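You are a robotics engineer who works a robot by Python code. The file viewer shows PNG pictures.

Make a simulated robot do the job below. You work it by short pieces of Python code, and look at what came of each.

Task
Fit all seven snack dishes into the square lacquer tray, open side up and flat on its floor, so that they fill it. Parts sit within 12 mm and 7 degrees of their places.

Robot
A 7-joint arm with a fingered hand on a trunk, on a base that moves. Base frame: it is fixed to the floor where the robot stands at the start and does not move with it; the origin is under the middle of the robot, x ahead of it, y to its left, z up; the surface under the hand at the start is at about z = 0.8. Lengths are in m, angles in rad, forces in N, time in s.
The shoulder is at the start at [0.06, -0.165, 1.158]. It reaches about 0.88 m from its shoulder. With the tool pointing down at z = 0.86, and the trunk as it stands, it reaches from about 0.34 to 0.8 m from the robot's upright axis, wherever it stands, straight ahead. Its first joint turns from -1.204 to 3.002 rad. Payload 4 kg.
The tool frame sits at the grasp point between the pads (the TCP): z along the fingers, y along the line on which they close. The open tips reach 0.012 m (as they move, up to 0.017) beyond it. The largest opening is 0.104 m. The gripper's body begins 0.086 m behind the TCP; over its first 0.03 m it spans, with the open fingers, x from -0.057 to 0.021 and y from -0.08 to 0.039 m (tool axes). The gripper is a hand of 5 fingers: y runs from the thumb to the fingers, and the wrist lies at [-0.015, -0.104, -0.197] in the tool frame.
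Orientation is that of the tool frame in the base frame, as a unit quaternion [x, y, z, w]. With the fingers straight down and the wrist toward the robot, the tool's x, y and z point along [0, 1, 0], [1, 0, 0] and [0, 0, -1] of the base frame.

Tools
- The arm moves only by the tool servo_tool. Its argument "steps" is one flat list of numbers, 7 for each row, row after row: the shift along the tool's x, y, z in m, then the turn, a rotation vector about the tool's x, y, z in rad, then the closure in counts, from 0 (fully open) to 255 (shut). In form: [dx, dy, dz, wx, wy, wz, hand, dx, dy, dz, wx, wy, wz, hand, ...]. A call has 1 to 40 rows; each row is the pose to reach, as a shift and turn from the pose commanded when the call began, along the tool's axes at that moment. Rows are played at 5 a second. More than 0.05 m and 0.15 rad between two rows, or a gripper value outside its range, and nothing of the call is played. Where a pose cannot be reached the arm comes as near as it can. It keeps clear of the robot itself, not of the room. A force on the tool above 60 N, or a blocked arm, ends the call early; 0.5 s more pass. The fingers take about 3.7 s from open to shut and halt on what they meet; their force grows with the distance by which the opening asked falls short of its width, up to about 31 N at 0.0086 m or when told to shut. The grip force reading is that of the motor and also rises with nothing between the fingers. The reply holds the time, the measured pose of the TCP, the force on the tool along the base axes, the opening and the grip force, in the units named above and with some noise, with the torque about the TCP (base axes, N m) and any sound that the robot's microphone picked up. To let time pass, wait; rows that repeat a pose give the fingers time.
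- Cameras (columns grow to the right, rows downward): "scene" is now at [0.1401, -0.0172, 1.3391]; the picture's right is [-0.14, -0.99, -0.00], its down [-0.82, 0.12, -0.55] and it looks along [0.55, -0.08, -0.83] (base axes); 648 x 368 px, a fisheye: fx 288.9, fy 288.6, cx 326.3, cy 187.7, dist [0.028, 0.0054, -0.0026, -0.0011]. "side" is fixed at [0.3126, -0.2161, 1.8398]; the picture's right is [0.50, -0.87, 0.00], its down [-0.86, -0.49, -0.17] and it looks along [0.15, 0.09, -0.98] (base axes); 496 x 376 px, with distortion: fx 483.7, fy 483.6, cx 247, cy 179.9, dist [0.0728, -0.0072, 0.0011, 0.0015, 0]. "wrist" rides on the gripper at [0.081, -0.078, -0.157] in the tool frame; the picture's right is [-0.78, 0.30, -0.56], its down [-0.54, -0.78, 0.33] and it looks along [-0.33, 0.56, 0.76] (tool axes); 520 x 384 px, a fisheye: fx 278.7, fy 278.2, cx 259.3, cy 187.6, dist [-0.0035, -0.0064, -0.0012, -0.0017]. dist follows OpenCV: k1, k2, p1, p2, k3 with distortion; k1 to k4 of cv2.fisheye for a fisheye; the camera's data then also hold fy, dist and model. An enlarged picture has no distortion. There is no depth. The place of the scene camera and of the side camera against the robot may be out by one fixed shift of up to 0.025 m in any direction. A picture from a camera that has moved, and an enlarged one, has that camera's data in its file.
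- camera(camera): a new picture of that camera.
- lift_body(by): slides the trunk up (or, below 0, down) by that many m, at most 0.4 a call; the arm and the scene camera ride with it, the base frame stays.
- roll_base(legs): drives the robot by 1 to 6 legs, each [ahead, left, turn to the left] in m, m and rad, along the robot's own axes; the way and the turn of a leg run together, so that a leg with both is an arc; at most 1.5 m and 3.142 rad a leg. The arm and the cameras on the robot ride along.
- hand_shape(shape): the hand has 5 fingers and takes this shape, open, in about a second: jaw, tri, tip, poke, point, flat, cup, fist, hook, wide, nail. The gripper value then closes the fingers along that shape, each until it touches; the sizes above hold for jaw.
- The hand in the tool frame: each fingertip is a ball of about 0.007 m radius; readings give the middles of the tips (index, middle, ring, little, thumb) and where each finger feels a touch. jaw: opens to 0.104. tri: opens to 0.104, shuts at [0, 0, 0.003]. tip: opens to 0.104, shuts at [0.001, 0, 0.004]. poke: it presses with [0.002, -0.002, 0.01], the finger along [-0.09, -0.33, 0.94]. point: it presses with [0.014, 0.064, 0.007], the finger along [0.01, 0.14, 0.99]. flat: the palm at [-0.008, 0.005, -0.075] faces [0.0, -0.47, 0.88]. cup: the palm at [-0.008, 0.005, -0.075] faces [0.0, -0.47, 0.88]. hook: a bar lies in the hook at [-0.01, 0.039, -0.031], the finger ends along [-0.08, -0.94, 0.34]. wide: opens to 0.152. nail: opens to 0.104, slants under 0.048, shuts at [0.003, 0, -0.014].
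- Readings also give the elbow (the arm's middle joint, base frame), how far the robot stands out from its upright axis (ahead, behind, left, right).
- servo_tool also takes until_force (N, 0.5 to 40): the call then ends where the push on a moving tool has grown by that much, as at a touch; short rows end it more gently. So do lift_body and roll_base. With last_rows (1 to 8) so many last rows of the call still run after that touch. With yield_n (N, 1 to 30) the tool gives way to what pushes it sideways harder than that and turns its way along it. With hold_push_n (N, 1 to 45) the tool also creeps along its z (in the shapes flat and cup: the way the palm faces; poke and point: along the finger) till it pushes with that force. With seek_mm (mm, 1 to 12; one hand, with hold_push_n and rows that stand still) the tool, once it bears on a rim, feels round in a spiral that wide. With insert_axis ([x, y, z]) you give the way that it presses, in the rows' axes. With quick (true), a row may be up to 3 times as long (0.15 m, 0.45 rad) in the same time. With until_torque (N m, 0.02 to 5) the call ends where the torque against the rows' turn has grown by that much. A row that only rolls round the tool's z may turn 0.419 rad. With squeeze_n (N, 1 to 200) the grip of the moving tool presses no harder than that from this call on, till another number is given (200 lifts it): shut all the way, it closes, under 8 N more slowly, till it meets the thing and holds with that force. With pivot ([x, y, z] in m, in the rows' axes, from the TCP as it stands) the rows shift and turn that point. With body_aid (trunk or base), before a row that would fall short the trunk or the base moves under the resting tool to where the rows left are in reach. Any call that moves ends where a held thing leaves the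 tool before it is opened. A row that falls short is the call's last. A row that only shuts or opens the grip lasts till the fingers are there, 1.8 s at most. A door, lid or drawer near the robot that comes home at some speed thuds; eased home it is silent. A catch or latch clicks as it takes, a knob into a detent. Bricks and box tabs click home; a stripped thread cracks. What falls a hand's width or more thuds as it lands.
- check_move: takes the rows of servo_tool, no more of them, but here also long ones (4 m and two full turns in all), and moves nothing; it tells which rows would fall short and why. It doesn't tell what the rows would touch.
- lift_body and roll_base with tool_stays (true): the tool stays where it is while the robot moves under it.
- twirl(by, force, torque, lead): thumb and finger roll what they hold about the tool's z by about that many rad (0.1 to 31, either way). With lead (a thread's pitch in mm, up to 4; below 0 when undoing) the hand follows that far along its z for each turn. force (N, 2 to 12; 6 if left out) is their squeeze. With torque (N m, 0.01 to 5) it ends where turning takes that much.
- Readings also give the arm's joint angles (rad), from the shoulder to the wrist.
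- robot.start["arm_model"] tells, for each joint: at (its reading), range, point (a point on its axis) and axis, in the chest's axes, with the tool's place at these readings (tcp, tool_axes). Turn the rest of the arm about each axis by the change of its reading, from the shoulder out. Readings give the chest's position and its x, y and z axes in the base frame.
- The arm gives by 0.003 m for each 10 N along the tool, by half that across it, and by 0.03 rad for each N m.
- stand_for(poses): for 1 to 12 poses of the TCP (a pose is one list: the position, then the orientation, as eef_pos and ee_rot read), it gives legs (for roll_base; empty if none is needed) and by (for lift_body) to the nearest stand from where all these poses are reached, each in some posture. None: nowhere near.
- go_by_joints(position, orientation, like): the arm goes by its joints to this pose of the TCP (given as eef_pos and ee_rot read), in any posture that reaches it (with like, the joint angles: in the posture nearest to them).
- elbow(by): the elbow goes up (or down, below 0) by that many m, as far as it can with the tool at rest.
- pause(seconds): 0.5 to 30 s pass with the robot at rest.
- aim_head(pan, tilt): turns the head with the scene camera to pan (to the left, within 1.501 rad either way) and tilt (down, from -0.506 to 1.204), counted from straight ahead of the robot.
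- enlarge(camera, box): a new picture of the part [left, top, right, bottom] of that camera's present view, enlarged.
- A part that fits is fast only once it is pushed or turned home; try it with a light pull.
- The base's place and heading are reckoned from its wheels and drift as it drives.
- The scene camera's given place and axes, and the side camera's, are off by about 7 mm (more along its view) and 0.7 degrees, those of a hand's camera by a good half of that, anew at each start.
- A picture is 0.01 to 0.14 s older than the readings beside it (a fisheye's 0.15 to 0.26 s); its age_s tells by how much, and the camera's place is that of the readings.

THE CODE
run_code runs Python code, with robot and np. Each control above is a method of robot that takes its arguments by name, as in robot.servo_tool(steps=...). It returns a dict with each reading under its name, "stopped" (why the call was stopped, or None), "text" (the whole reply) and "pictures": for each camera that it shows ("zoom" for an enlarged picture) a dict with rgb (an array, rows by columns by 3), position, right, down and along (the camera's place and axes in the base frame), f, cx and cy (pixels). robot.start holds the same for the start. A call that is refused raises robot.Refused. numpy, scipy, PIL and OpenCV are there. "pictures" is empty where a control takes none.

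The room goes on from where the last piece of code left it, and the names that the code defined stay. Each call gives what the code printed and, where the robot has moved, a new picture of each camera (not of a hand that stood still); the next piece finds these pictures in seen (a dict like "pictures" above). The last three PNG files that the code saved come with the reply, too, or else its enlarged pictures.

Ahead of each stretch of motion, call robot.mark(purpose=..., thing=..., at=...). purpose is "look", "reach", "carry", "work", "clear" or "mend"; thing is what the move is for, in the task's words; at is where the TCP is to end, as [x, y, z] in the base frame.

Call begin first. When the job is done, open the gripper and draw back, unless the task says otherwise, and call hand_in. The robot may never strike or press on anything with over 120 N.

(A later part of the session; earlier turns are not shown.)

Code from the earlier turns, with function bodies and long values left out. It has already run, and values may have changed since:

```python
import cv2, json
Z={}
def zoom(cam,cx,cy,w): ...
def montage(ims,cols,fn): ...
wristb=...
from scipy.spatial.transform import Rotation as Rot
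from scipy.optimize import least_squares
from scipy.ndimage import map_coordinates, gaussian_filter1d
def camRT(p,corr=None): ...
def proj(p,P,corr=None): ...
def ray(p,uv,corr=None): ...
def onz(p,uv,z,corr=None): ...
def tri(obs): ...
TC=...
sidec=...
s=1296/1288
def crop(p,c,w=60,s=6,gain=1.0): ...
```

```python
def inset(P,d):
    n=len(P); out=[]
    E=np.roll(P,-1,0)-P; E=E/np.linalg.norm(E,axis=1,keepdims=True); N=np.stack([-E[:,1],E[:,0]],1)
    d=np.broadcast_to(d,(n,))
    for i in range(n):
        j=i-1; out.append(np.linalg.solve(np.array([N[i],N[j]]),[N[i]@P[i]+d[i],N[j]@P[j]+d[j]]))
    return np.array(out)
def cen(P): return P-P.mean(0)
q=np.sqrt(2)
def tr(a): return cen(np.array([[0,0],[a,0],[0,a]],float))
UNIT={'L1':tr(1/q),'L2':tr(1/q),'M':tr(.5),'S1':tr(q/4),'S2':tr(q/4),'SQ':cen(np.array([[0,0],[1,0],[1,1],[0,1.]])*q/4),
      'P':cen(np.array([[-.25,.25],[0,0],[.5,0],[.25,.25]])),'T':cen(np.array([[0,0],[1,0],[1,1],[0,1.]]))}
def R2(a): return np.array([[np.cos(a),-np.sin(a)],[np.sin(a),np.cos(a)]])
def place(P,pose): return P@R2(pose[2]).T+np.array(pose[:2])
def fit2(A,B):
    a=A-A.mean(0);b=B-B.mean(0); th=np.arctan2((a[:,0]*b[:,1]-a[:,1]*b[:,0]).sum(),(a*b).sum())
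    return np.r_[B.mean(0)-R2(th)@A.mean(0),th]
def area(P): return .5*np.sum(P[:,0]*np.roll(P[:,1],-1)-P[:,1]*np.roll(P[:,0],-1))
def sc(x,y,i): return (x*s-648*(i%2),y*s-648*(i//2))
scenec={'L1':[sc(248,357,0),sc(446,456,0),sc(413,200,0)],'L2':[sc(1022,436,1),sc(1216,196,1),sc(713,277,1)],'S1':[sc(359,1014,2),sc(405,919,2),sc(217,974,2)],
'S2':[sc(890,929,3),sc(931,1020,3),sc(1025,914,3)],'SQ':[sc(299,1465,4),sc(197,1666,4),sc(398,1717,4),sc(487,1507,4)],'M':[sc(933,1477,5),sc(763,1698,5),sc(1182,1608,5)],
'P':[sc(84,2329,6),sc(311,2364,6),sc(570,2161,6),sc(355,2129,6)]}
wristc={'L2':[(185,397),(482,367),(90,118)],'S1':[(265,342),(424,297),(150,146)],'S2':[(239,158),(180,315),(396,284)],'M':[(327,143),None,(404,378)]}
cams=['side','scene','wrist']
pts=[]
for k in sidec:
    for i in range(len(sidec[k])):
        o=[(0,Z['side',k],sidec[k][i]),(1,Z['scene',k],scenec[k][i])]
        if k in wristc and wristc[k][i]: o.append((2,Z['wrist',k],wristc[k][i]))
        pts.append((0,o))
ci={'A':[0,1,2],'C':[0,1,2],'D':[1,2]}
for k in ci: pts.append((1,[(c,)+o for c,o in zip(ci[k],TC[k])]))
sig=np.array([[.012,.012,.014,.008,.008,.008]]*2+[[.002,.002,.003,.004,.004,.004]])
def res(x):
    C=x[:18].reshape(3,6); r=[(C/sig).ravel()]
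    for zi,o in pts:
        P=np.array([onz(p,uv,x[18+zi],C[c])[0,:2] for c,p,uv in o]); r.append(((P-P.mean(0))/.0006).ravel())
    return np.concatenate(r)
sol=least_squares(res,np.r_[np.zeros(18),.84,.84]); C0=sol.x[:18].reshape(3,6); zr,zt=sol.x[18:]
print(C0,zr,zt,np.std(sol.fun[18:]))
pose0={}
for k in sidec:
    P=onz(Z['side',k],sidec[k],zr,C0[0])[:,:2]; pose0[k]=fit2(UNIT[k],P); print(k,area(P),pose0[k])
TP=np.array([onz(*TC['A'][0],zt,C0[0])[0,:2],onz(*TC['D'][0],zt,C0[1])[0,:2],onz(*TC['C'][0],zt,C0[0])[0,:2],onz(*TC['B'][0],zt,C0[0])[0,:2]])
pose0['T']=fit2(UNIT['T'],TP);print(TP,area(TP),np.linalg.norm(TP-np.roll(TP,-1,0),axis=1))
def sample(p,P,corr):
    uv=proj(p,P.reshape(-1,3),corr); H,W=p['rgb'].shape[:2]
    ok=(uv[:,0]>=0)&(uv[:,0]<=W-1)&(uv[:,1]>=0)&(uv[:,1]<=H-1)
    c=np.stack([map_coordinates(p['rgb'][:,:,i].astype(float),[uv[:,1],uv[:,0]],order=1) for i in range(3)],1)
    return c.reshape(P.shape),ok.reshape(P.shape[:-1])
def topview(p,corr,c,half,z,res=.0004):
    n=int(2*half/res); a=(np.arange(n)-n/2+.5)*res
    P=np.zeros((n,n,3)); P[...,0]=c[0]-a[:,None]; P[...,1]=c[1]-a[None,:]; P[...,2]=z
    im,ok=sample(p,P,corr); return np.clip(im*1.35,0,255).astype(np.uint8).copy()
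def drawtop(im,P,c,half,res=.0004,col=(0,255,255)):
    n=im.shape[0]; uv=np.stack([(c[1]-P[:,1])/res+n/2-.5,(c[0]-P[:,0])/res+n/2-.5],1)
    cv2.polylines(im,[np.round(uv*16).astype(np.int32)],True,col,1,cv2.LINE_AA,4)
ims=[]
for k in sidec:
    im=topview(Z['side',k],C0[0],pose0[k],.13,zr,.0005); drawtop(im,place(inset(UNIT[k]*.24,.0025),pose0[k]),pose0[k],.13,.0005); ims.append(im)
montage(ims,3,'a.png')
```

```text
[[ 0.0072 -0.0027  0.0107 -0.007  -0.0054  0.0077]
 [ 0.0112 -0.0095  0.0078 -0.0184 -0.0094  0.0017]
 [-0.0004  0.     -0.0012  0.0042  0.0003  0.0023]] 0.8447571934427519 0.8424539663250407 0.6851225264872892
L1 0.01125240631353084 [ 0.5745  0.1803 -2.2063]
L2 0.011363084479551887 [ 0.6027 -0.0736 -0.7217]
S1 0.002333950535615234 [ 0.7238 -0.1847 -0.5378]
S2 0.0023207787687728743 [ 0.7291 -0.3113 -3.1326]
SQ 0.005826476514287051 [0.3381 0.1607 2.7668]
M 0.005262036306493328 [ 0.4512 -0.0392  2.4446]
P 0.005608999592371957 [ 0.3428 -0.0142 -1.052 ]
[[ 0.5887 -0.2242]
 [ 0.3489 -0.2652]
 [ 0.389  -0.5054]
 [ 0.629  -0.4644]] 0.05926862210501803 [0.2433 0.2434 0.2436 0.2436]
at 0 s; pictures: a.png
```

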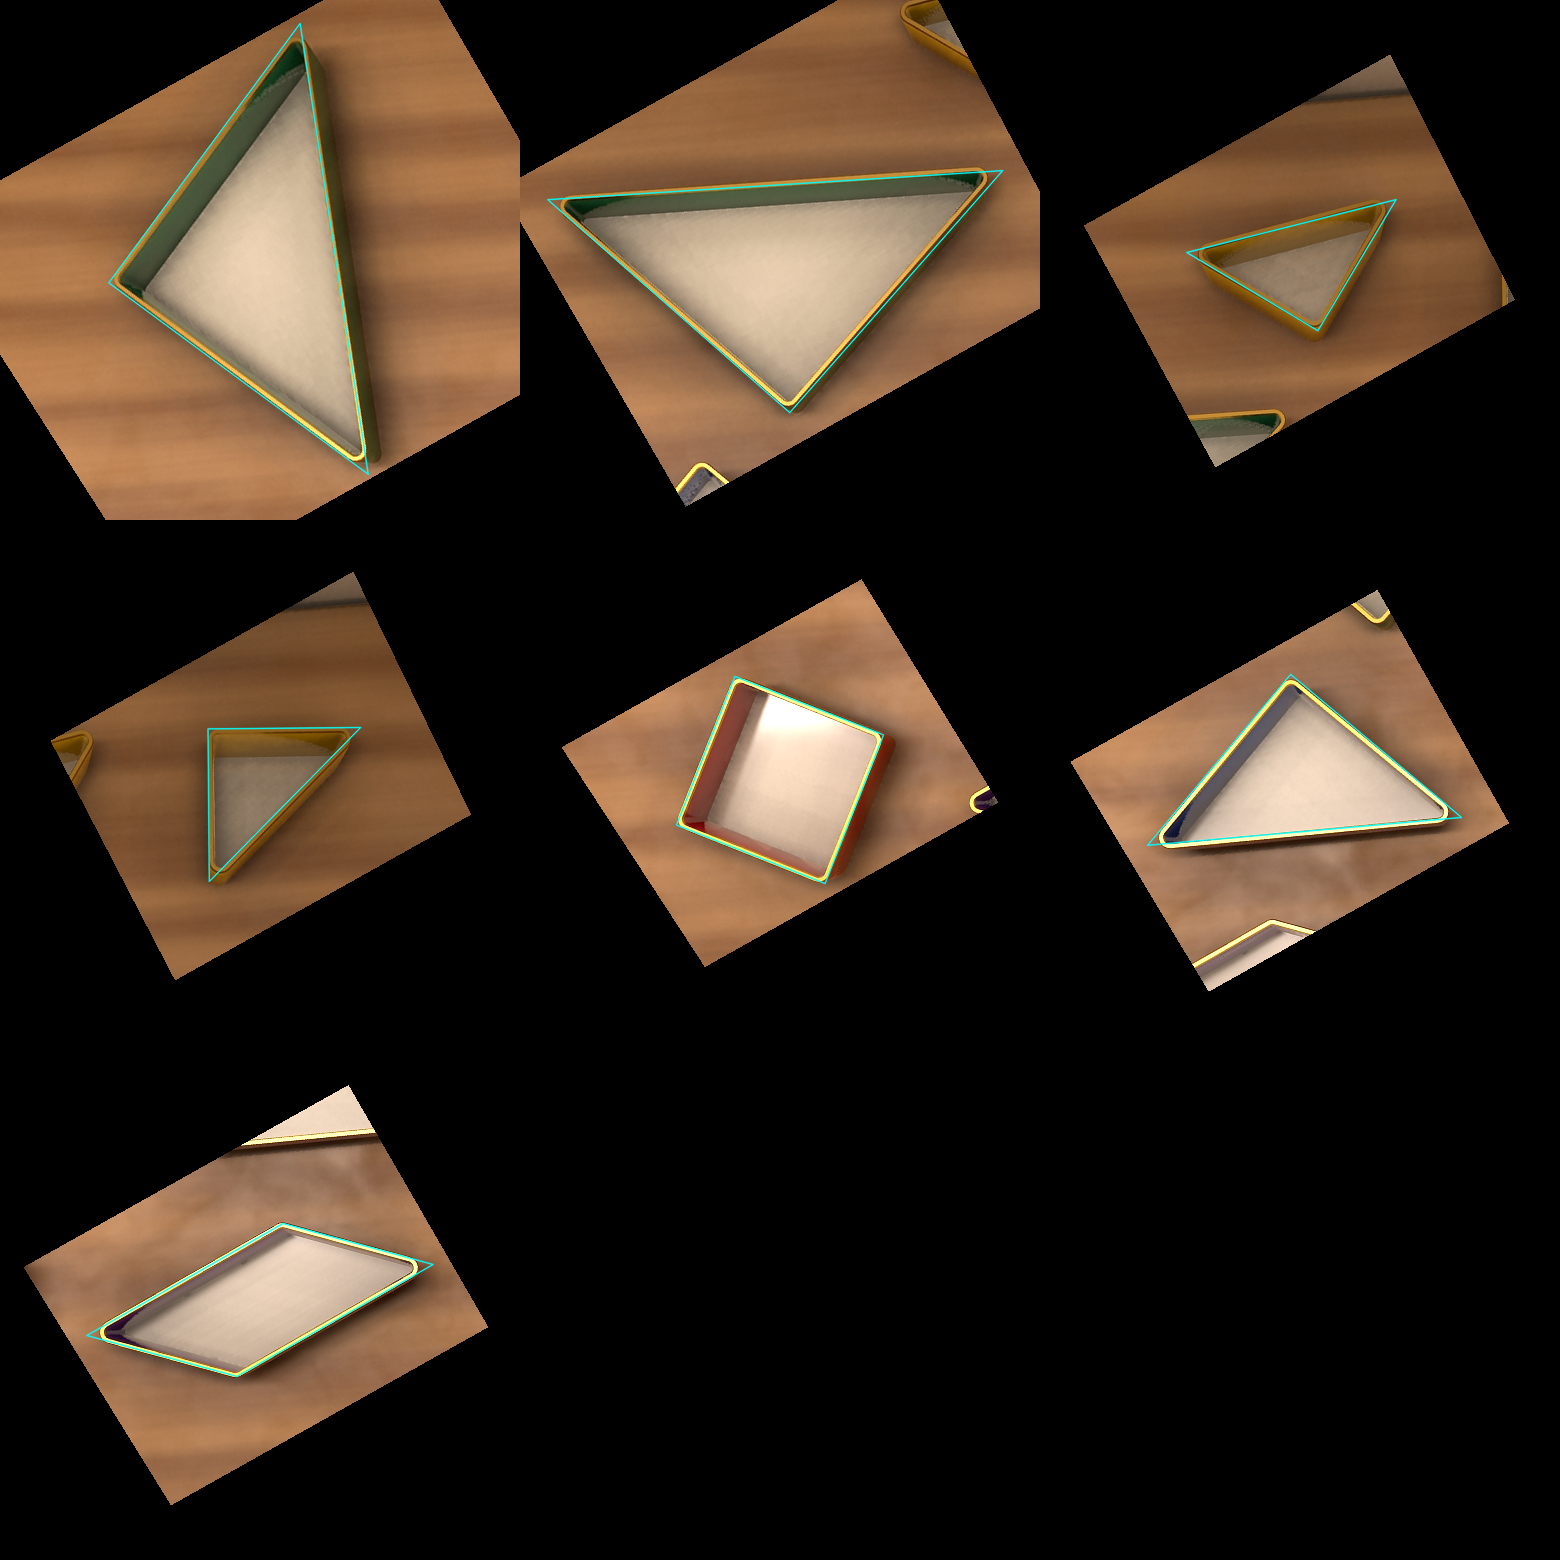

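```python
def goldresp(c,ss,hw):
    # c: (n,3) profile over ss
    ds=ss[1]-ss[0]; k=int(round((hw+.0006)/ds))
    cs=gaussian_filter1d(c,.0003/ds,axis=0)
    Rr=cs[:,0]+1; g=cs[:,1]/Rr; b=cs[:,2]/Rr
    sat=np.clip((Rr-215)/35,0,1)
    like=np.exp(-.5*((g-(.69+.15*sat))/(.07+.1*sat))**2-.5*((b-(.24+.12*sat))/(.075+.1*sat))**2)*np.clip((Rr-55)/30,0,1)
    l=np.linalg.norm(cs-np.roll(cs,k,0),axis=1); r=np.linalg.norm(cs-np.roll(cs,-k,0),axis=1)
    resp=like*np.sqrt(l*r)/Rr*np.sqrt(Rr/140); resp[:k]=0; resp[-k:]=0
    return resp
def ridge(p,corr,poly,z,rng=.003,hw=.0011,margin=.014,seg=.008,thr=.06):
    out=[]; ss=np.arange(-rng-.0025,rng+.0025,.0001)
    for e in range(len(poly)):
        a,b=poly[e],poly[(e+1)%len(poly)]; 
        if len(a)==2: a=np.r_[a,z]; b=np.r_[b,z]
        L=np.linalg.norm(b-a); t=(b-a)/L; n=np.array([-t[1],t[0],0])
        m=max(2,int((L-2*margin)/seg))
        for u in margin+(np.arange(m)+.5)*(L-2*margin)/m:
            uu=u+np.linspace(-seg/2,seg/2,11)*.8
            P=a+uu[:,None,None]*t+ss[None,:,None]*n
            c,ok=sample(p,P,corr)
            if not ok.all(): continue
            c=c.mean(0); resp=goldresp(c,ss,hw); resp[np.abs(ss)>rng]=0; i=np.argmax(resp)
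            if resp[i]<thr: continue
            gm=np.linalg.norm(gaussian_filter1d(c,2,axis=0,order=1),axis=1)
            lo=(ss>ss[i]-hw-.0007)&(ss<ss[i]-hw+.0007); hi=(ss>ss[i]+hw-.0007)&(ss<ss[i]+hw+.0007)
            s1=ss[lo][np.argmax(gm[lo])]; s2=ss[hi][np.argmax(gm[hi])]
            out.append((e,*proj(p,a+u*t+(s1+s2)/2*n,corr)[0],s2-s1,resp[i]))
    return np.array(out).reshape(-1,5)
def edgeres(poly,P,e):
    E=np.roll(poly,-1,0)-poly; E/=np.linalg.norm(E,axis=1,keepdims=True); N=np.stack([-E[:,1],E[:,0]],1)
    return ((P[:,:2]-poly[e])*N[e]).sum(1)
names=list(sidec)+['T']
x=np.r_[C0.ravel(),zr,zt,.235,.0022,.2435,np.concatenate([pose0[k] for k in names])]
def unpack(x):
    C=x[:18].reshape(3,6); zr,zt,S,ins,TS=x[18:23]; poses={k:x[23+3*i:26+3*i] for i,k in enumerate(names)}
    polys={k:place(inset(UNIT[k]*S,ins) if k!='T' else UNIT[k]*TS,poses[k]) for k in names}
    return C,zr,zt,polys,poses
for rng in [.0035,.0015,.001]:
    C,zr,zt,polys,poses=unpack(x); OBS=[]
    for (cam,kk),p in Z.items():
        k='T' if kk[0]=='T' else kk; c=cams.index(cam)
        o=ridge(p,C[c],polys[k],zt if k=='T' else zr,rng)
        if len(o): OBS.append((c,k,p,o,kk))
    def res(x,split=False):
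        C,zr,zt,polys,poses=unpack(x); r=[(C/sig).ravel()]
        for c,k,p,o,kk in OBS:
            r.append(edgeres(polys[k],onz(p,o[:,1:3],zt if k=='T' else zr,C[c]),o[:,0].astype(int))/.0004)
        return r if split else np.concatenate(r)
    x=least_squares(res,x,loss='soft_l1',x_scale=.01).x
for (c,k,p,o,kk),r in zip(OBS,res(x,True)[1:]): print(cams[c],kk,len(o),'rms',round(r.std()*.4,2),'w',np.median(o[:,3]).round(4),[round(np.median(r[o[:,0]==e])*.4,2) for e in np.unique(o[:,0])])
C,zr,zt,polys,poses=unpack(x); print(C,x[18:23],poses)
```

```text
[[ 0. -0. -0. -0.  0. -0.]
 [-0.  0.  0.  0.  0.  0.]
 [ 0.  0. -0. -0.  0.  0.]] [1.1757 1.1756 0.0062 0.0001 0.0065] {'L1': array([ 0.3804, -0.1665, -2.2034]), 'L2': array([ 0.3812, -0.1731, -0.7146]), 'S1': array([ 0.3844, -0.176 , -0.5269]), 'S2': array([ 0.3845, -0.1794, -3.1238]), 'SQ': array([ 0.3742, -0.167 ,  2.7577]), 'M': array([ 0.3771, -0.1722,  2.4542]), 'P': array([ 0.3743, -0.1715, -1.0548]), 'T': array([ 0.3782, -0.1807, -2.9774])}
at 0 s; pictures: none, as the robot has not moved
```

```python
x=np.r_[C0.ravel(),.84476,.84245,.235,.0022,.2435,np.concatenate([pose0[k] for k in names])]
for rng in [.0035,.0015,.001]:
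    C,zr,zt,polys,poses=unpack(x); OBS=[]
    for (cam,kk),p in Z.items():
        k='T' if kk[0]=='T' else kk; c=cams.index(cam)
        o=ridge(p,C[c],polys[k],zt if k=='T' else zr,rng)
        if len(o): OBS.append((c,k,p,o,kk))
    def res(x,split=False):
        C,zr,zt,polys,poses=unpack(x); r=[(C/sig).ravel()]
        for c,k,p,o,kk in OBS:
            r.append(edgeres(polys[k],onz(p,o[:,1:3],zt if k=='T' else zr,C[c]),o[:,0].astype(int))/.0004*.245/x[22])
        return r if split else np.concatenate(r)
    x=least_squares(res,x,loss='soft_l1',x_scale=.01).x
for (c,k,p,o,kk),r in zip(OBS,res(x,True)[1:]): print(cams[c],kk,len(o),'rms',round(r.std()*.4,2),'w',np.median(o[:,3]).round(4),[float(round(np.median(r[o[:,0]==e])*.4,2)) for e in np.unique(o[:,0])])
C,zr,zt,polys,poses=unpack(x); print(C,x[18:23],poses)
```

```text
side L1 57 rms 0.44 w 0.0019 [-0.5, -0.86, -0.14]
side L2 57 rms 0.34 w 0.0023 [-0.51, -0.11, -0.38]
side S1 22 rms 0.22 w 0.0019 [0.01, 0.0, -0.48]
side S2 22 rms 0.14 w 0.0022 [0.06, 0.08, -0.2]
side SQ 24 rms 0.16 w 0.0019 [-0.18, 0.18, -0.01, 0.0]
side M 36 rms 0.29 w 0.0019 [-0.33, -0.06, -0.04]
side P 32 rms 0.33 w 0.0019 [0.01, -0.0, -0.42, -0.14]
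side T 60 rms 0.28 w 0.0023 [-0.25, -0.11, 0.09]
scene L1 57 rms 0.22 w 0.0019 [0.13, 0.09, -0.14]
scene L2 57 rms 0.18 w 0.0018 [0.15, 0.26, 0.59]
scene S1 22 rms 0.2 w 0.0021 [-0.28, -0.19, 0.11]
scene S2 22 rms 0.21 w 0.0019 [0.25, 0.04, 0.5]
scene SQ 24 rms 0.41 w 0.0018 [0.45, -0.28, 0.27, -0.21]
scene M 36 rms 0.37 w 0.0021 [0.27, 0.1, 0.29]
scene P 32 rms 0.39 w 0.0018 [-0.02, 0.05, 0.37, 0.38]
scene T 104 rms 0.11 w 0.0022 [-0.09, 0.14, -0.03, -0.07]
wrist L2 57 rms 0.23 w 0.0021 [0.31, -0.03, 0.01]
wrist S1 22 rms 0.29 w 0.0019 [-0.05, -0.32, -0.15]
wrist S2 22 rms 0.12 w 0.0018 [-0.04, 0.2, 0.2]
wrist M 31 rms 0.21 w 0.002 [0.42, 0.12, -0.01]
wrist T 62 rms 0.37 w 0.0025 [0.69, -0.07, 0.11]
wrist Ta 14 rms 0.1 w 0.0022 [-0.13, 0.06]
wrist Tb 11 rms 0.46 w 0.0022 [-0.66, 0.28]
wrist Tc 18 rms 0.09 w 0.0023 [-0.13, 0.01]
side Ta 17 rms 0.13 w 0.0021 [0.01, -0.09]
side Tb 16 rms 0.05 w 0.0022 [-0.01, -0.07]
side Tc 15 rms 0.15 w 0.0021 [0.08, 0.37]
scene Ta 38 rms 0.04 w 0.0021 [-0.04, 0.02]
scene Tb 33 rms 0.05 w 0.0021 [-0.06, 0.04]
scene Tc 48 rms 0.07 w 0.0022 [-0.11, -0.0]
[[ 0.0067  0.0037 -0.0043 -0.0013 -0.0025  0.0076]
 [ 0.0104 -0.0068  0.0018 -0.0198 -0.008  -0.0005]
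 [-0.0005 -0.0001 -0.0002 -0.0002  0.0031 -0.0016]] [0.8345 0.8358 0.2412 0.0024 0.2493] {'L1': array([ 0.5802,  0.186 , -2.207 ]), 'L2': array([ 0.6098, -0.0729, -0.7156]), 'S1': array([ 0.735 , -0.1872, -0.5257]), 'S2': array([ 0.738 , -0.3187, -3.1256]), 'SQ': array([0.3368, 0.1666, 2.7576]), 'M': array([ 0.4517, -0.0383,  2.4528]), 'P': array([ 0.3417, -0.0121, -1.0546]), 'T': array([ 0.4908, -0.3713, -2.9752])}
at 0 s; pictures: none, as the robot has not moved
```

```python
S,ins,TS=x[20:23]
def wallview(p,corr,a,b,z0,z1,res=.0002,gain=1.8):
    L=np.linalg.norm(b-a); t=(b-a)/L; u=np.arange(0,L,res); zz=np.arange(z1,z0,-res)
    P=np.zeros((len(zz),len(u),3)); P[...,:2]=a+u[None,:,None]*t; P[...,2]=zz[:,None]
    im=np.clip(sample(p,P,corr)[0]*gain,0,255).astype(np.uint8).copy()
    for z in np.arange(.795,z1,.005):
        y=int(round((z1-z)/res)); cv2.line(im,(0,y),(20,y),(255,255,255),1); cv2.line(im,(im.shape[1]//2-8,y),(im.shape[1]//2+8,y),(255,255,255),1); cv2.putText(im,'%.0f'%(z*1000),(22,y+4),0,.4,(255,255,255))
    return im
ims=[]
def ev(cam,kk,poly,e,u0,u1):
    a,b=poly[e],poly[(e+1)%len(poly)]; t=(b-a)/np.linalg.norm(b-a)
    ims.append(wallview(Z[cam,kk],C[cams.index(cam)],a+u0*t,a+u1*t,.79,.85))
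ev('scene','M',inset(polys['M'],-.001),1,.03,.12)
ev('scene','L2',inset(polys['L2'],-.001),2,.08,.17)
ev('scene','S1',inset(polys['S1'],-.001),2,-.005,.085)
ev('scene','L2',inset(polys['L2'],.001),1,.07,.16)
ev('scene','M',inset(polys['M'],.001),2,.03,.12)
ev('scene','SQ',inset(polys['SQ'],.001),0,-.005,.085)
ev('scene','Tb',inset(polys['T'],-.004),1,-.01,.08)
ev('scene','Tb',inset(polys['T'],-.004),0,.18,.27)
ev('scene','Ta',inset(polys['T'],.004),3,.16,.25)
ev('scene','Tc',inset(polys['T'],.004),2,-.01,.08)
ev('wrist','Ta',inset(polys['T'],.004),3,.16,.25)
ev('scene','Ta',inset(polys['T'],-.004),0,-.01,.08)
montage(ims,3,'a.png')
ims=[]
for cam,kk,i in [('side','Ta',0),('side','Tb',3),('side','Tc',2),('wrist','Ta',0),('wrist','Tb',1),('scene','Tb',1)]:
    c=polys['T'][i]; im=topview(Z[cam,kk],C[cams.index(cam)],c,.02,zt,.0001)
    for d in [-.004,.004]: drawtop(im,inset(polys['T'],d),c,.02,.0001)
    ims.append(im)
for cam,kk,i in [('side','P',1),('side','M',0),('side','SQ',1),('scene','SQ',2),('wrist','M',2),('side','P',2)]:
    c=polys[kk][i]; im=topview(Z[cam,kk],C[cams.index(cam)],c,.02,zr,.0001)
    for d in [-.0012,.0012]: drawtop(im,inset(polys[kk],d),c,.02,.0001)
    ims.append(im)
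montage(ims,3,'b.png')
```

```text
at 0 s; pictures: a.png, b.png
```

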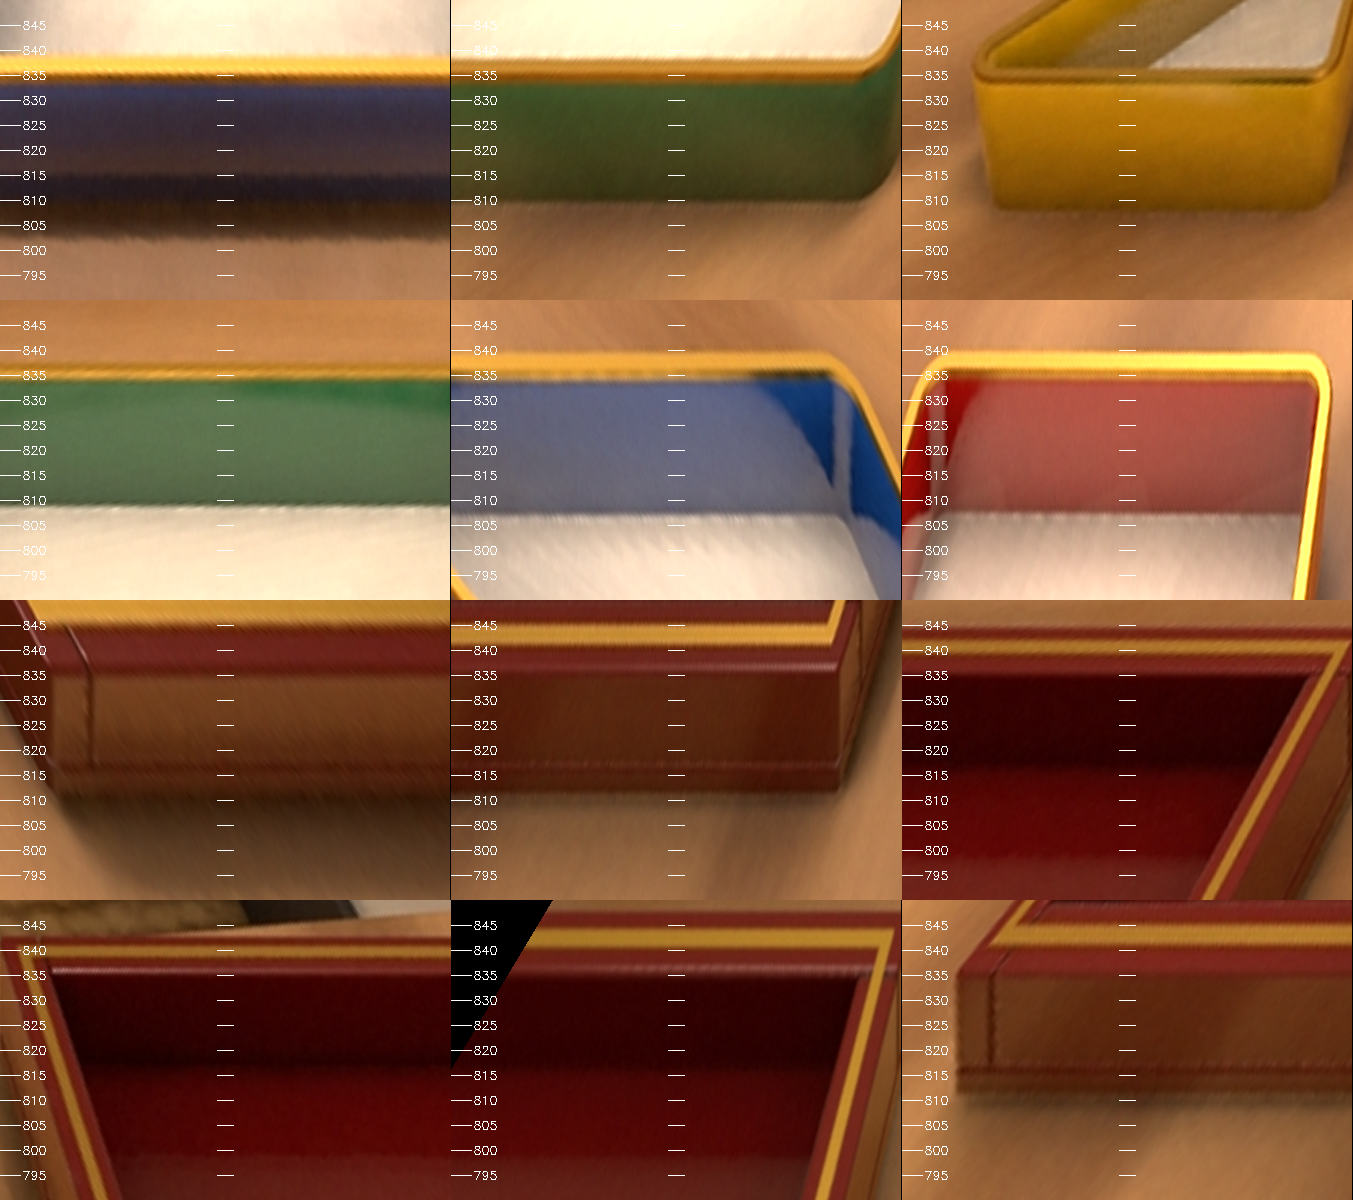

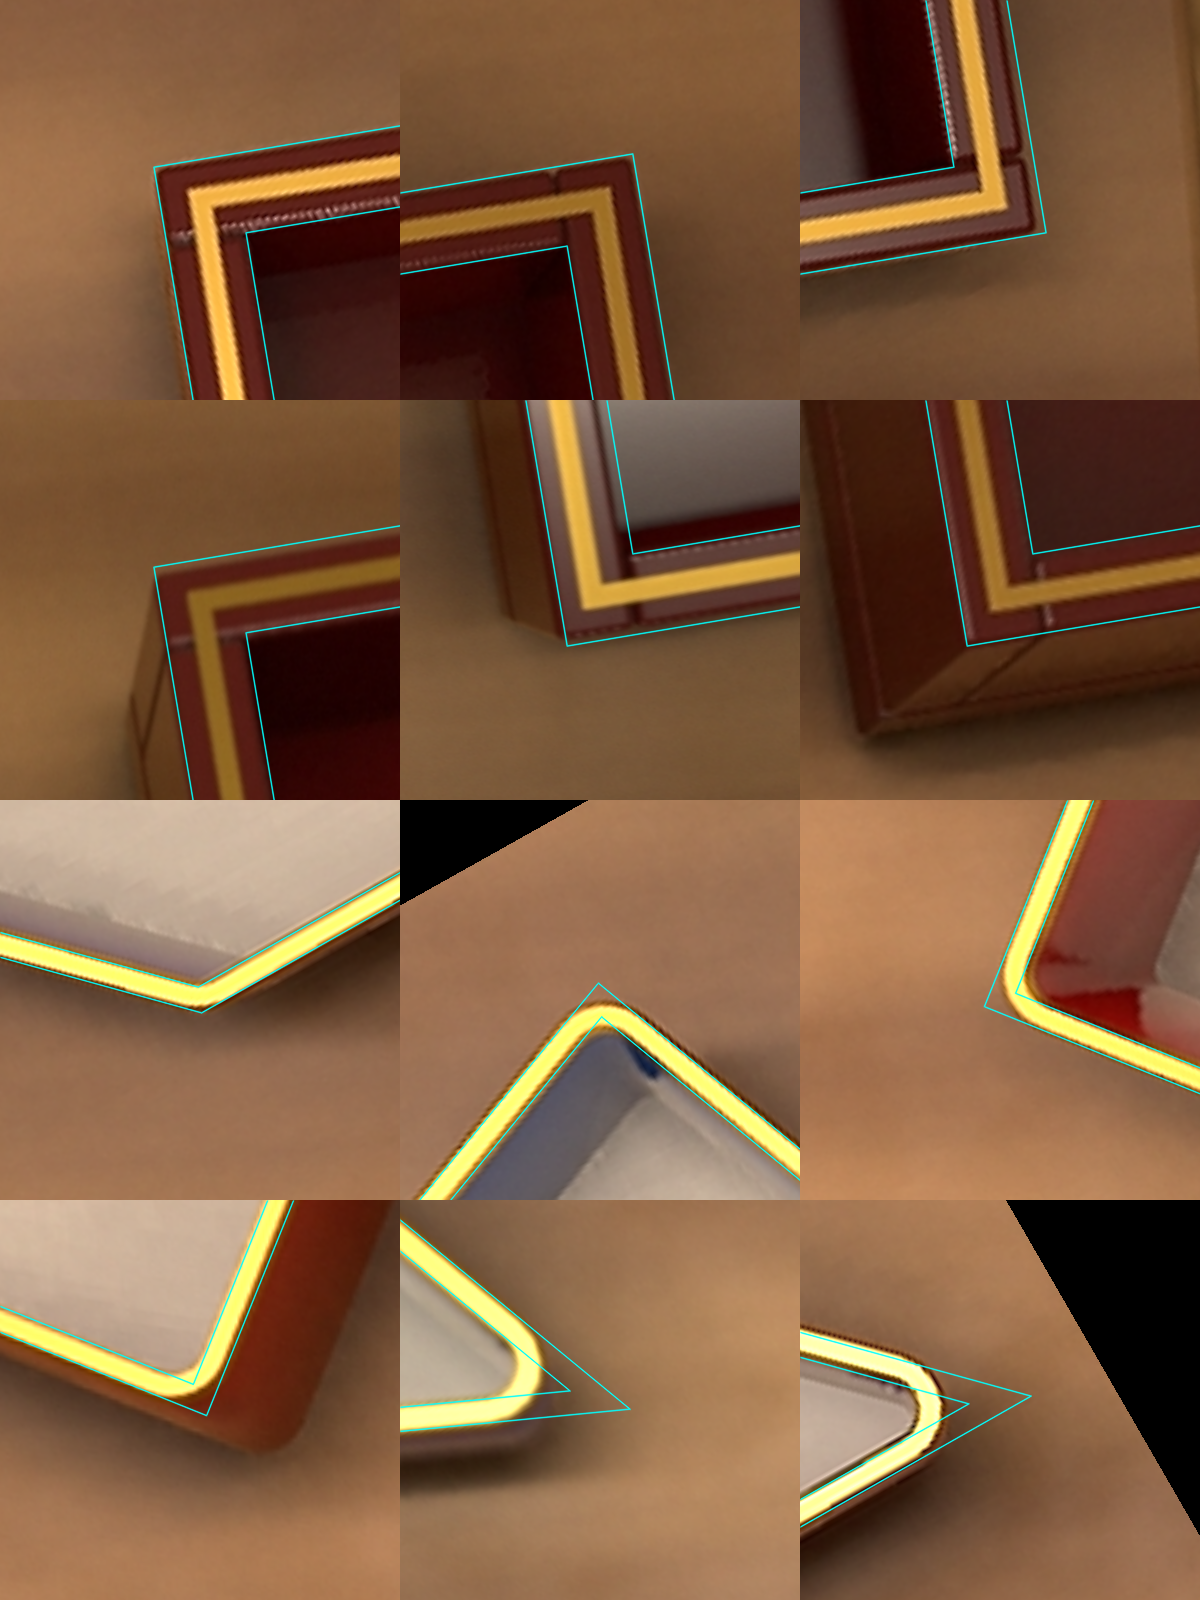

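```python
def run(extra):
    def res2(y,split=False):
        x=y[:47]; e=y[47:]; C,zr,zt,polys,poses=unpack(x); r=[np.r_[(C/sig).ravel(),e/extra]]
        for c,k,p,o,kk in OBS:
            pp=dict(p); pp['f']=p['f']*(1+e[2+c])
            r.append(edgeres(polys[k],onz(pp,o[:,1:3]+e[:2]*100,zt if k=='T' else zr+e[5+names.index(k)],C[c]),o[:,0].astype(int))/.0004*.245/x[22])
        return r if split else np.concatenate(r)
    so=least_squares(res2,np.r_[x,np.zeros(12)],loss='soft_l1',x_scale='jac'); y=so.x
    print('cost',so.cost,so.nfev,y[18:23],y[47:]); print(y[:18].reshape(3,6)); return y,res2
e=1e-6
run(np.array([e]*12))
run(np.array([.01,.01]+[e]*10))
run(np.array([.01,.01]+[e]*3+[.005]*7))
y,res2=run(np.array([.01,.01]+[.01]*3+[e]*7))
for (c,k,p,o,kk),r in zip(OBS,res2(y,True)[1:]): print(cams[c],kk,len(o),'rms',round(r.std()*.4,2),[float(round(np.median(r[o[:,0]==e])*.4,2)) for e in np.unique(o[:,0])])
print([ (k,v['position'],v['along']) for k,v in Z.items() if k[0]=='wrist'])
```

```text
cost 228.93883592253067 3 [0.8345 0.8358 0.2412 0.0024 0.2493] [-0. -0.  0. -0.  0.  0.  0.  0. -0. -0. -0. -0.]
[[ 0.0067  0.0037 -0.0043 -0.0013 -0.0025  0.0076]
 [ 0.0104 -0.0068  0.0018 -0.0198 -0.008  -0.0005]
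 [-0.0005 -0.0001 -0.0002 -0.0002  0.0031 -0.0016]]
cost 227.51615882041511 4 [0.8345 0.8359 0.2412 0.0024 0.2493] [-0.0016 -0.0013  0.     -0.      0.      0.      0.      0.     -0.     -0.     -0.     -0.    ]
[[ 0.0067  0.0034 -0.0043 -0.0016 -0.0025  0.0076]
 [ 0.0103 -0.0068  0.0018 -0.02   -0.0079 -0.0005]
 [-0.0005 -0.0001 -0.0002 -0.0002  0.0032 -0.0016]]
cost 207.0490186852166 5 [0.8344 0.836  0.2407 0.0023 0.2494] [-0.0018 -0.0015 -0.      0.      0.      0.0012  0.0005  0.0013 -0.     -0.0016 -0.0003 -0.0011]
[[ 0.0059  0.0022 -0.0042 -0.0026 -0.0015  0.0076]
 [ 0.0106 -0.0062  0.002  -0.0185 -0.0081 -0.0004]
 [-0.0004 -0.0001 -0.0003  0.0003  0.0038 -0.0014]]
cost 223.50097387013048 4 [0.8322 0.8337 0.2419 0.0024 0.2501] [-0.002  -0.0011  0.0005 -0.0022  0.0062  0.     -0.      0.     -0.     -0.     -0.     -0.    ]
[[ 0.0084  0.0036 -0.0055 -0.001  -0.0023  0.0075]
 [ 0.0112 -0.0072  0.0043 -0.0202 -0.0081 -0.0006]
 [-0.0005 -0.0001 -0.0004 -0.      0.0051 -0.0017]]
side L1 57 rms 0.44 [-0.49, -0.88, -0.13]
side L2 57 rms 0.33 [-0.49, -0.12, -0.4]
side S1 22 rms 0.25 [0.09, -0.03, -0.54]
side S2 22 rms 0.13 [-0.0, 0.1, -0.19]
side SQ 24 rms 0.15 [-0.19, 0.16, -0.01, 0.02]
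side M 36 rms 0.28 [-0.3, -0.04, -0.12]
side P 32 rms 0.33 [-0.01, -0.01, -0.4, -0.13]
side T 60 rms 0.27 [-0.32, -0.07, 0.1]
scene L1 57 rms 0.22 [0.13, 0.09, -0.17]
scene L2 57 rms 0.17 [0.13, 0.27, 0.56]
scene S1 22 rms 0.17 [-0.21, -0.24, 0.05]
scene S2 22 rms 0.2 [0.21, 0.05, 0.47]
scene SQ 24 rms 0.41 [0.48, -0.23, 0.26, -0.21]
scene M 36 rms 0.37 [0.31, 0.12, 0.24]
scene P 32 rms 0.39 [0.0, 0.06, 0.37, 0.38]
scene T 104 rms 0.13 [-0.14, 0.18, -0.03, -0.11]
wrist L2 57 rms 0.23 [0.33, -0.01, 0.05]
wrist S1 22 rms 0.28 [-0.18, -0.23, -0.09]
wrist S2 22 rms 0.09 [0.07, 0.17, 0.2]
wrist M 31 rms 0.18 [0.31, 0.06, 0.08]
wrist T 62 rms 0.3 [0.48, 0.0, 0.02]
wrist Ta 14 rms 0.07 [-0.08, 0.0]
wrist Tb 11 rms 0.52 [-0.86, 0.18]
wrist Tc 18 rms 0.09 [-0.09, 0.04]
side Ta 17 rms 0.13 [0.08, -0.05]
side Tb 16 rms 0.03 [-0.1, -0.05]
side Tc 15 rms 0.13 [0.04, 0.29]
scene Ta 38 rms 0.07 [-0.01, 0.11]
scene Tb 33 rms 0.03 [-0.04, 0.01]
scene Tc 48 rms 0.05 [-0.12, -0.03]
[(('wrist', 'L2'), array([ 0.3757, -0.1764,  1.1837]), array([ 0.5557, -0.3323, -0.7621])), (('wrist', 'S1'), array([ 0.3757, -0.1764,  1.1837]), array([ 0.5557, -0.3323, -0.7621])), (('wrist', 'S2'), array([ 0.3757, -0.1764,  1.1837]), array([ 0.5557, -0.3323, -0.7621])), (('wrist', 'M'), array([ 0.3757, -0.1764,  1.1837]), array([ 0.5557, -0.3323, -0.7621])), (('wrist', 'T'), array([ 0.3757, -0.1764,  1.1837]), array([ 0.5557, -0.3323, -0.7621])), (('wrist', 'Ta'), array([ 0.3757, -0.1764,  1.1837]), array([ 0.5557, -0.3323, -0.7621])), (('wrist', 'Tb'), array([ 0.3757, -0.1764,  1.1837]), array([ 0.5557, -0.3323, -0.7621])), (('wrist', 'Tc'), array([ 0.3757, -0.1764,  1.1837]), array([ 0.5557, -0.3323, -0.7621]))]
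at 0 s; pictures: none, as the robot has not moved
```

```python
def strip(p,corr,a,b,z,half=.005):
    a=np.r_[a[:2],z];b=np.r_[b[:2],z]; L=np.linalg.norm(b-a); t=(b-a)/L; n=np.array([-t[1],t[0],0])
    uu=np.linspace(.012,L-.012,130); ss=np.arange(-half,half,.00007)
    im=np.clip(sample(p,a+uu[None,:,None]*t+ss[:,None,None]*n,corr)[0]*1.2,0,255).astype(np.uint8).copy()
    for d in [-.0011,.0011]:
        yy=int((d+half)/.00007); im[yy,::6]=(0,255,255)
    im[:,-2:]=0; im[-2:]=0
    return im
ims=[]
for k in ['L1','L2','S1','S2','SQ','M','P']:
    for c,cam in enumerate(cams):
        for e in range(4):
            if (cam,k) in Z and e<len(polys[k]): ims.append(strip(Z[cam,k],C[c],polys[k][e],polys[k][(e+1)%len(polys[k])],zr))
            else: ims.append(np.zeros((10,10,3),np.uint8))
montage(ims,12,'a.png')
```

```text
at 0 s; pictures: a.png
```

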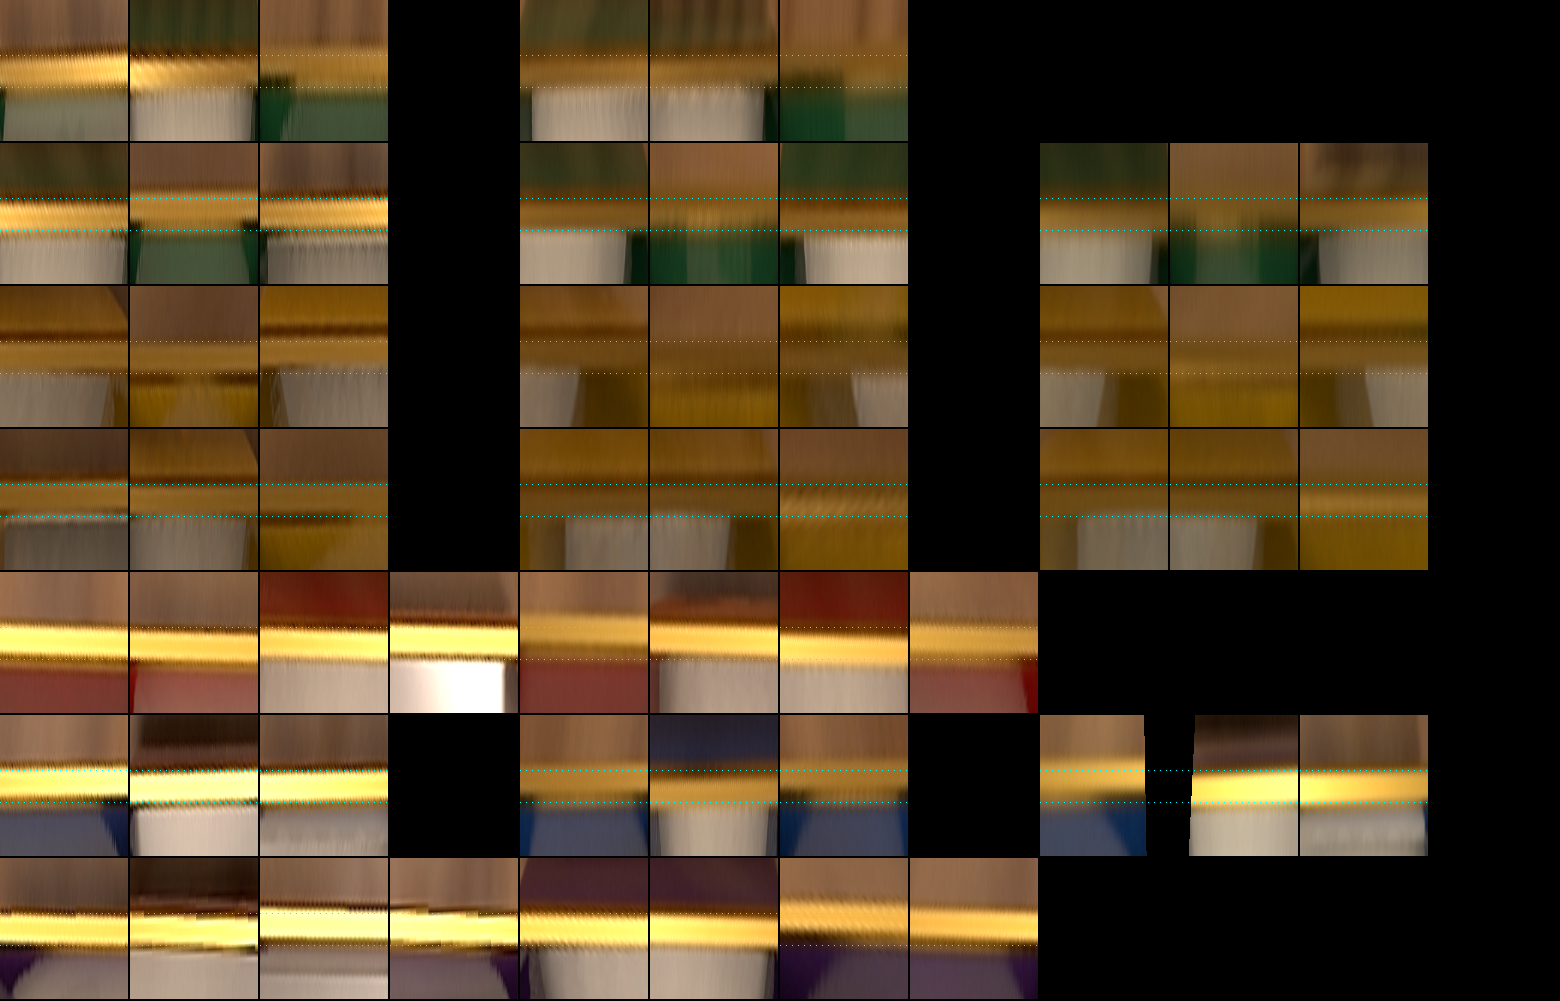

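```python
LAY={'Lr':[(.5,.5),(1,0),(1,1)],'Lt':[(.5,.5),(1,1),(0,1)],'M':[(0,0),(.5,0),(0,.5)],'P':[(.25,.25),(.5,0),(1,0),(.75,.25)],
'Sc':[(.5,.5),(.25,.25),(.75,.25)],'Se':[(.25,.75),(0,1),(0,.5)],'SQ':[(.25,.25),(.5,.5),(.25,.75),(0,.5)]}
SLOT={'L2':'Lr','L1':'Lt','S2':'Se','M':'M','SQ':'SQ','S1':'Sc','P':'P'}
def wrap(a): return (a+np.pi)%(2*np.pi)-np.pi
def layframe(Tp): return np.r_[Tp[:2],Tp[2]+np.pi+np.pi/2]
def slotpoly(k):
    P=np.array(LAY[SLOT[k]],float)
    if k=='P': P=np.roll(P,2,0)
    return (P-.5)*S
def target(k,Tp,off=(0,0)):
    return fit2(UNIT[k]*S,place(slotpoly(k)+np.array(off),layframe(Tp)))
# edge index, thumb inside?
GR={'L2':(2,False),'L1':(2,True),'S2':(2,True),'M':(1,False),'SQ':(0,True),'S1':(1,True),'P':(3,True)}
def grasp(k,pose):
    e,ti=GR[k]; P=place(inset(UNIT[k]*S,ins),pose); a,b=P[e],P[(e+1)%len(P)]; t=(b-a)/np.linalg.norm(b-a)
    g=a+t*((np.array(pose[:2])-a)@t); n=np.array([t[1],-t[0]])*(1 if ti else -1)
    return g,np.arctan2(n[1],n[0])
def Rtool(psi): return Rot.from_euler('z',psi).as_matrix()@np.array([[0,1,0],[1,0,0],[0,0,-1.]])
st=robot.start; print(st['ee_rot'],st['eef_pos'])
p0=np.array(st['eef_pos']);R0=Rot.from_quat(st['ee_rot']).as_matrix()
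def row(p0,R0,p,R,h): return list(R0.T@(np.array(p)-p0))+list(Rot.from_matrix(R0.T@R).as_rotvec())+[h]
for k in SLOT:
    tg=target(k,poses['T']); g0,a0=grasp(k,poses[k]); g1,a1=grasp(k,tg)
    print(k,'pick',g0,round(np.degrees(a0),1),'place',g1,round(np.degrees(a1),1))
    rows=[]
    for p,a in [(np.r_[g0,.9],a0),(np.r_[g0,.825],a0),(np.r_[g0,.9],a0),(np.r_[g1,.9],a1),(np.r_[g1,.83],a1)]: rows+=row(p0,R0,p,Rtool(a),200)
    r=robot.check_move(steps=[float(v) for v in rows]); print('   ',r['text'])
print(r.keys())
```

```text
[0.707, 0.707, 0.0, 0.0] [0.4546, -0.2576, 1.0253]
L2 pick [ 0.5686 -0.0372] -41.0 place [ 0.4459 -0.3364] 54.5
    would fall short: row 1, 2, 3, 4 (row 1: joint 1, 2 at its end (1 is at the shoulder); short by 0.084 m and 0.209 rad; another posture of the arm reaches the last pose; with body_aid the robot looks for a place from which the rows are in reach)
fingertips at the last pose, as now bent (base frame): [[0.473, -0.285, 0.828], [0.488, -0.294, 0.827], [0.501, -0.304, 0.831], [0.513, -0.314, 0.85], [0.41, -0.383, 0.829]]
L1 pick [0.6126 0.2298] 53.6 place [ 0.4559 -0.4162] -35.5
    would fall short: row 1, 2, 3, 4 (row 1: joint 1, 2 at its end (1 is at the shoulder); short by 0.25 m and 0.436 rad; another posture of the arm reaches the last pose; with body_aid the robot looks for a place from which the rows are in reach)
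fingertips at the last pose, as now bent (base frame): [[0.505, -0.444, 0.828], [0.496, -0.458, 0.827], [0.486, -0.472, 0.831], [0.476, -0.483, 0.85], [0.406, -0.381, 0.829]]
S2 pick [ 0.764  -0.3183] 0.9 place [ 0.4631 -0.4592] 54.5
    would fall short: row 1, 2, 3, 4 (row 1: joint 1, 2 at its end (1 is at the shoulder); short by 0.045 m and 0.0 rad; another posture of the arm reaches the last pose; with body_aid the robot looks for a place from which the rows are in reach)
fingertips at the last pose, as now bent (base frame): [[0.49, -0.407, 0.828], [0.505, -0.416, 0.827], [0.519, -0.426, 0.831], [0.53, -0.437, 0.85], [0.427, -0.506, 0.829]]
M pick [ 0.4257 -0.0408] 5.5 place [ 0.5622 -0.4222] -35.5
    would fall short: row 2, 3 (row 2: joint 1, 2 at its end (1 is at the shoulder); short by 0.076 m and 0.0 rad; another posture of the arm reaches the last pose; with body_aid the robot looks for a place from which the rows are in reach)
fingertips at the last pose, as now bent (base frame): [[0.611, -0.45, 0.828], [0.602, -0.464, 0.827], [0.593, -0.478, 0.831], [0.582, -0.489, 0.85], [0.513, -0.387, 0.829]]
SQ pick [0.3519 0.2039] 68.0 place [ 0.5241 -0.398 ] 54.5
    would fall short: row 1, 2, 3, 4 (row 1: joint 1, 2 at its end (1 is at the shoulder); short by 0.175 m and 0.419 rad; another posture of the arm reaches the last pose; with body_aid the robot looks for a place from which the rows are in reach)
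fingertips at the last pose, as now bent (base frame): [[0.551, -0.346, 0.828], [0.566, -0.355, 0.827], [0.58, -0.365, 0.831], [0.591, -0.375, 0.85], [0.488, -0.445, 0.829]]
S1 pick [ 0.7521 -0.1826] 14.9 place [ 0.5479 -0.3617] 9.5
    would fall short: row 1, 2, 3, 4 (row 1: joint 1, 2 at its end (1 is at the shoulder); short by 0.058 m and 0.035 rad; another posture of the arm reaches the last pose; with body_aid the robot looks for a place from which the rows are in reach)
fingertips at the last pose, as now bent (base frame): [[0.603, -0.345, 0.828], [0.606, -0.362, 0.827], [0.609, -0.379, 0.831], [0.61, -0.394, 0.85], [0.488, -0.37, 0.829]]
P pick [0.3658 0.0016] 29.6 place [ 0.6024 -0.322 ] 9.5
    would fall short: row 1, 2, 3 (row 1: joint 1, 2, 4 at its end (1 is at the shoulder); short by 0.009 m and 0.017 rad; another posture of the arm reaches the last pose; with body_aid the robot looks for a place from which the rows are in reach)
fingertips at the last pose, as now bent (base frame): [[0.657, -0.305, 0.828], [0.661, -0.322, 0.827], [0.664, -0.339, 0.831], [0.664, -0.354, 0.85], [0.543, -0.331, 0.829]]
dict_keys(['stopped', 'text', 'would fall short', 'fingertips at the last pose, as now bent (base frame)', 'pictures'])
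at 0 s; pictures: scene, wrist, side
```

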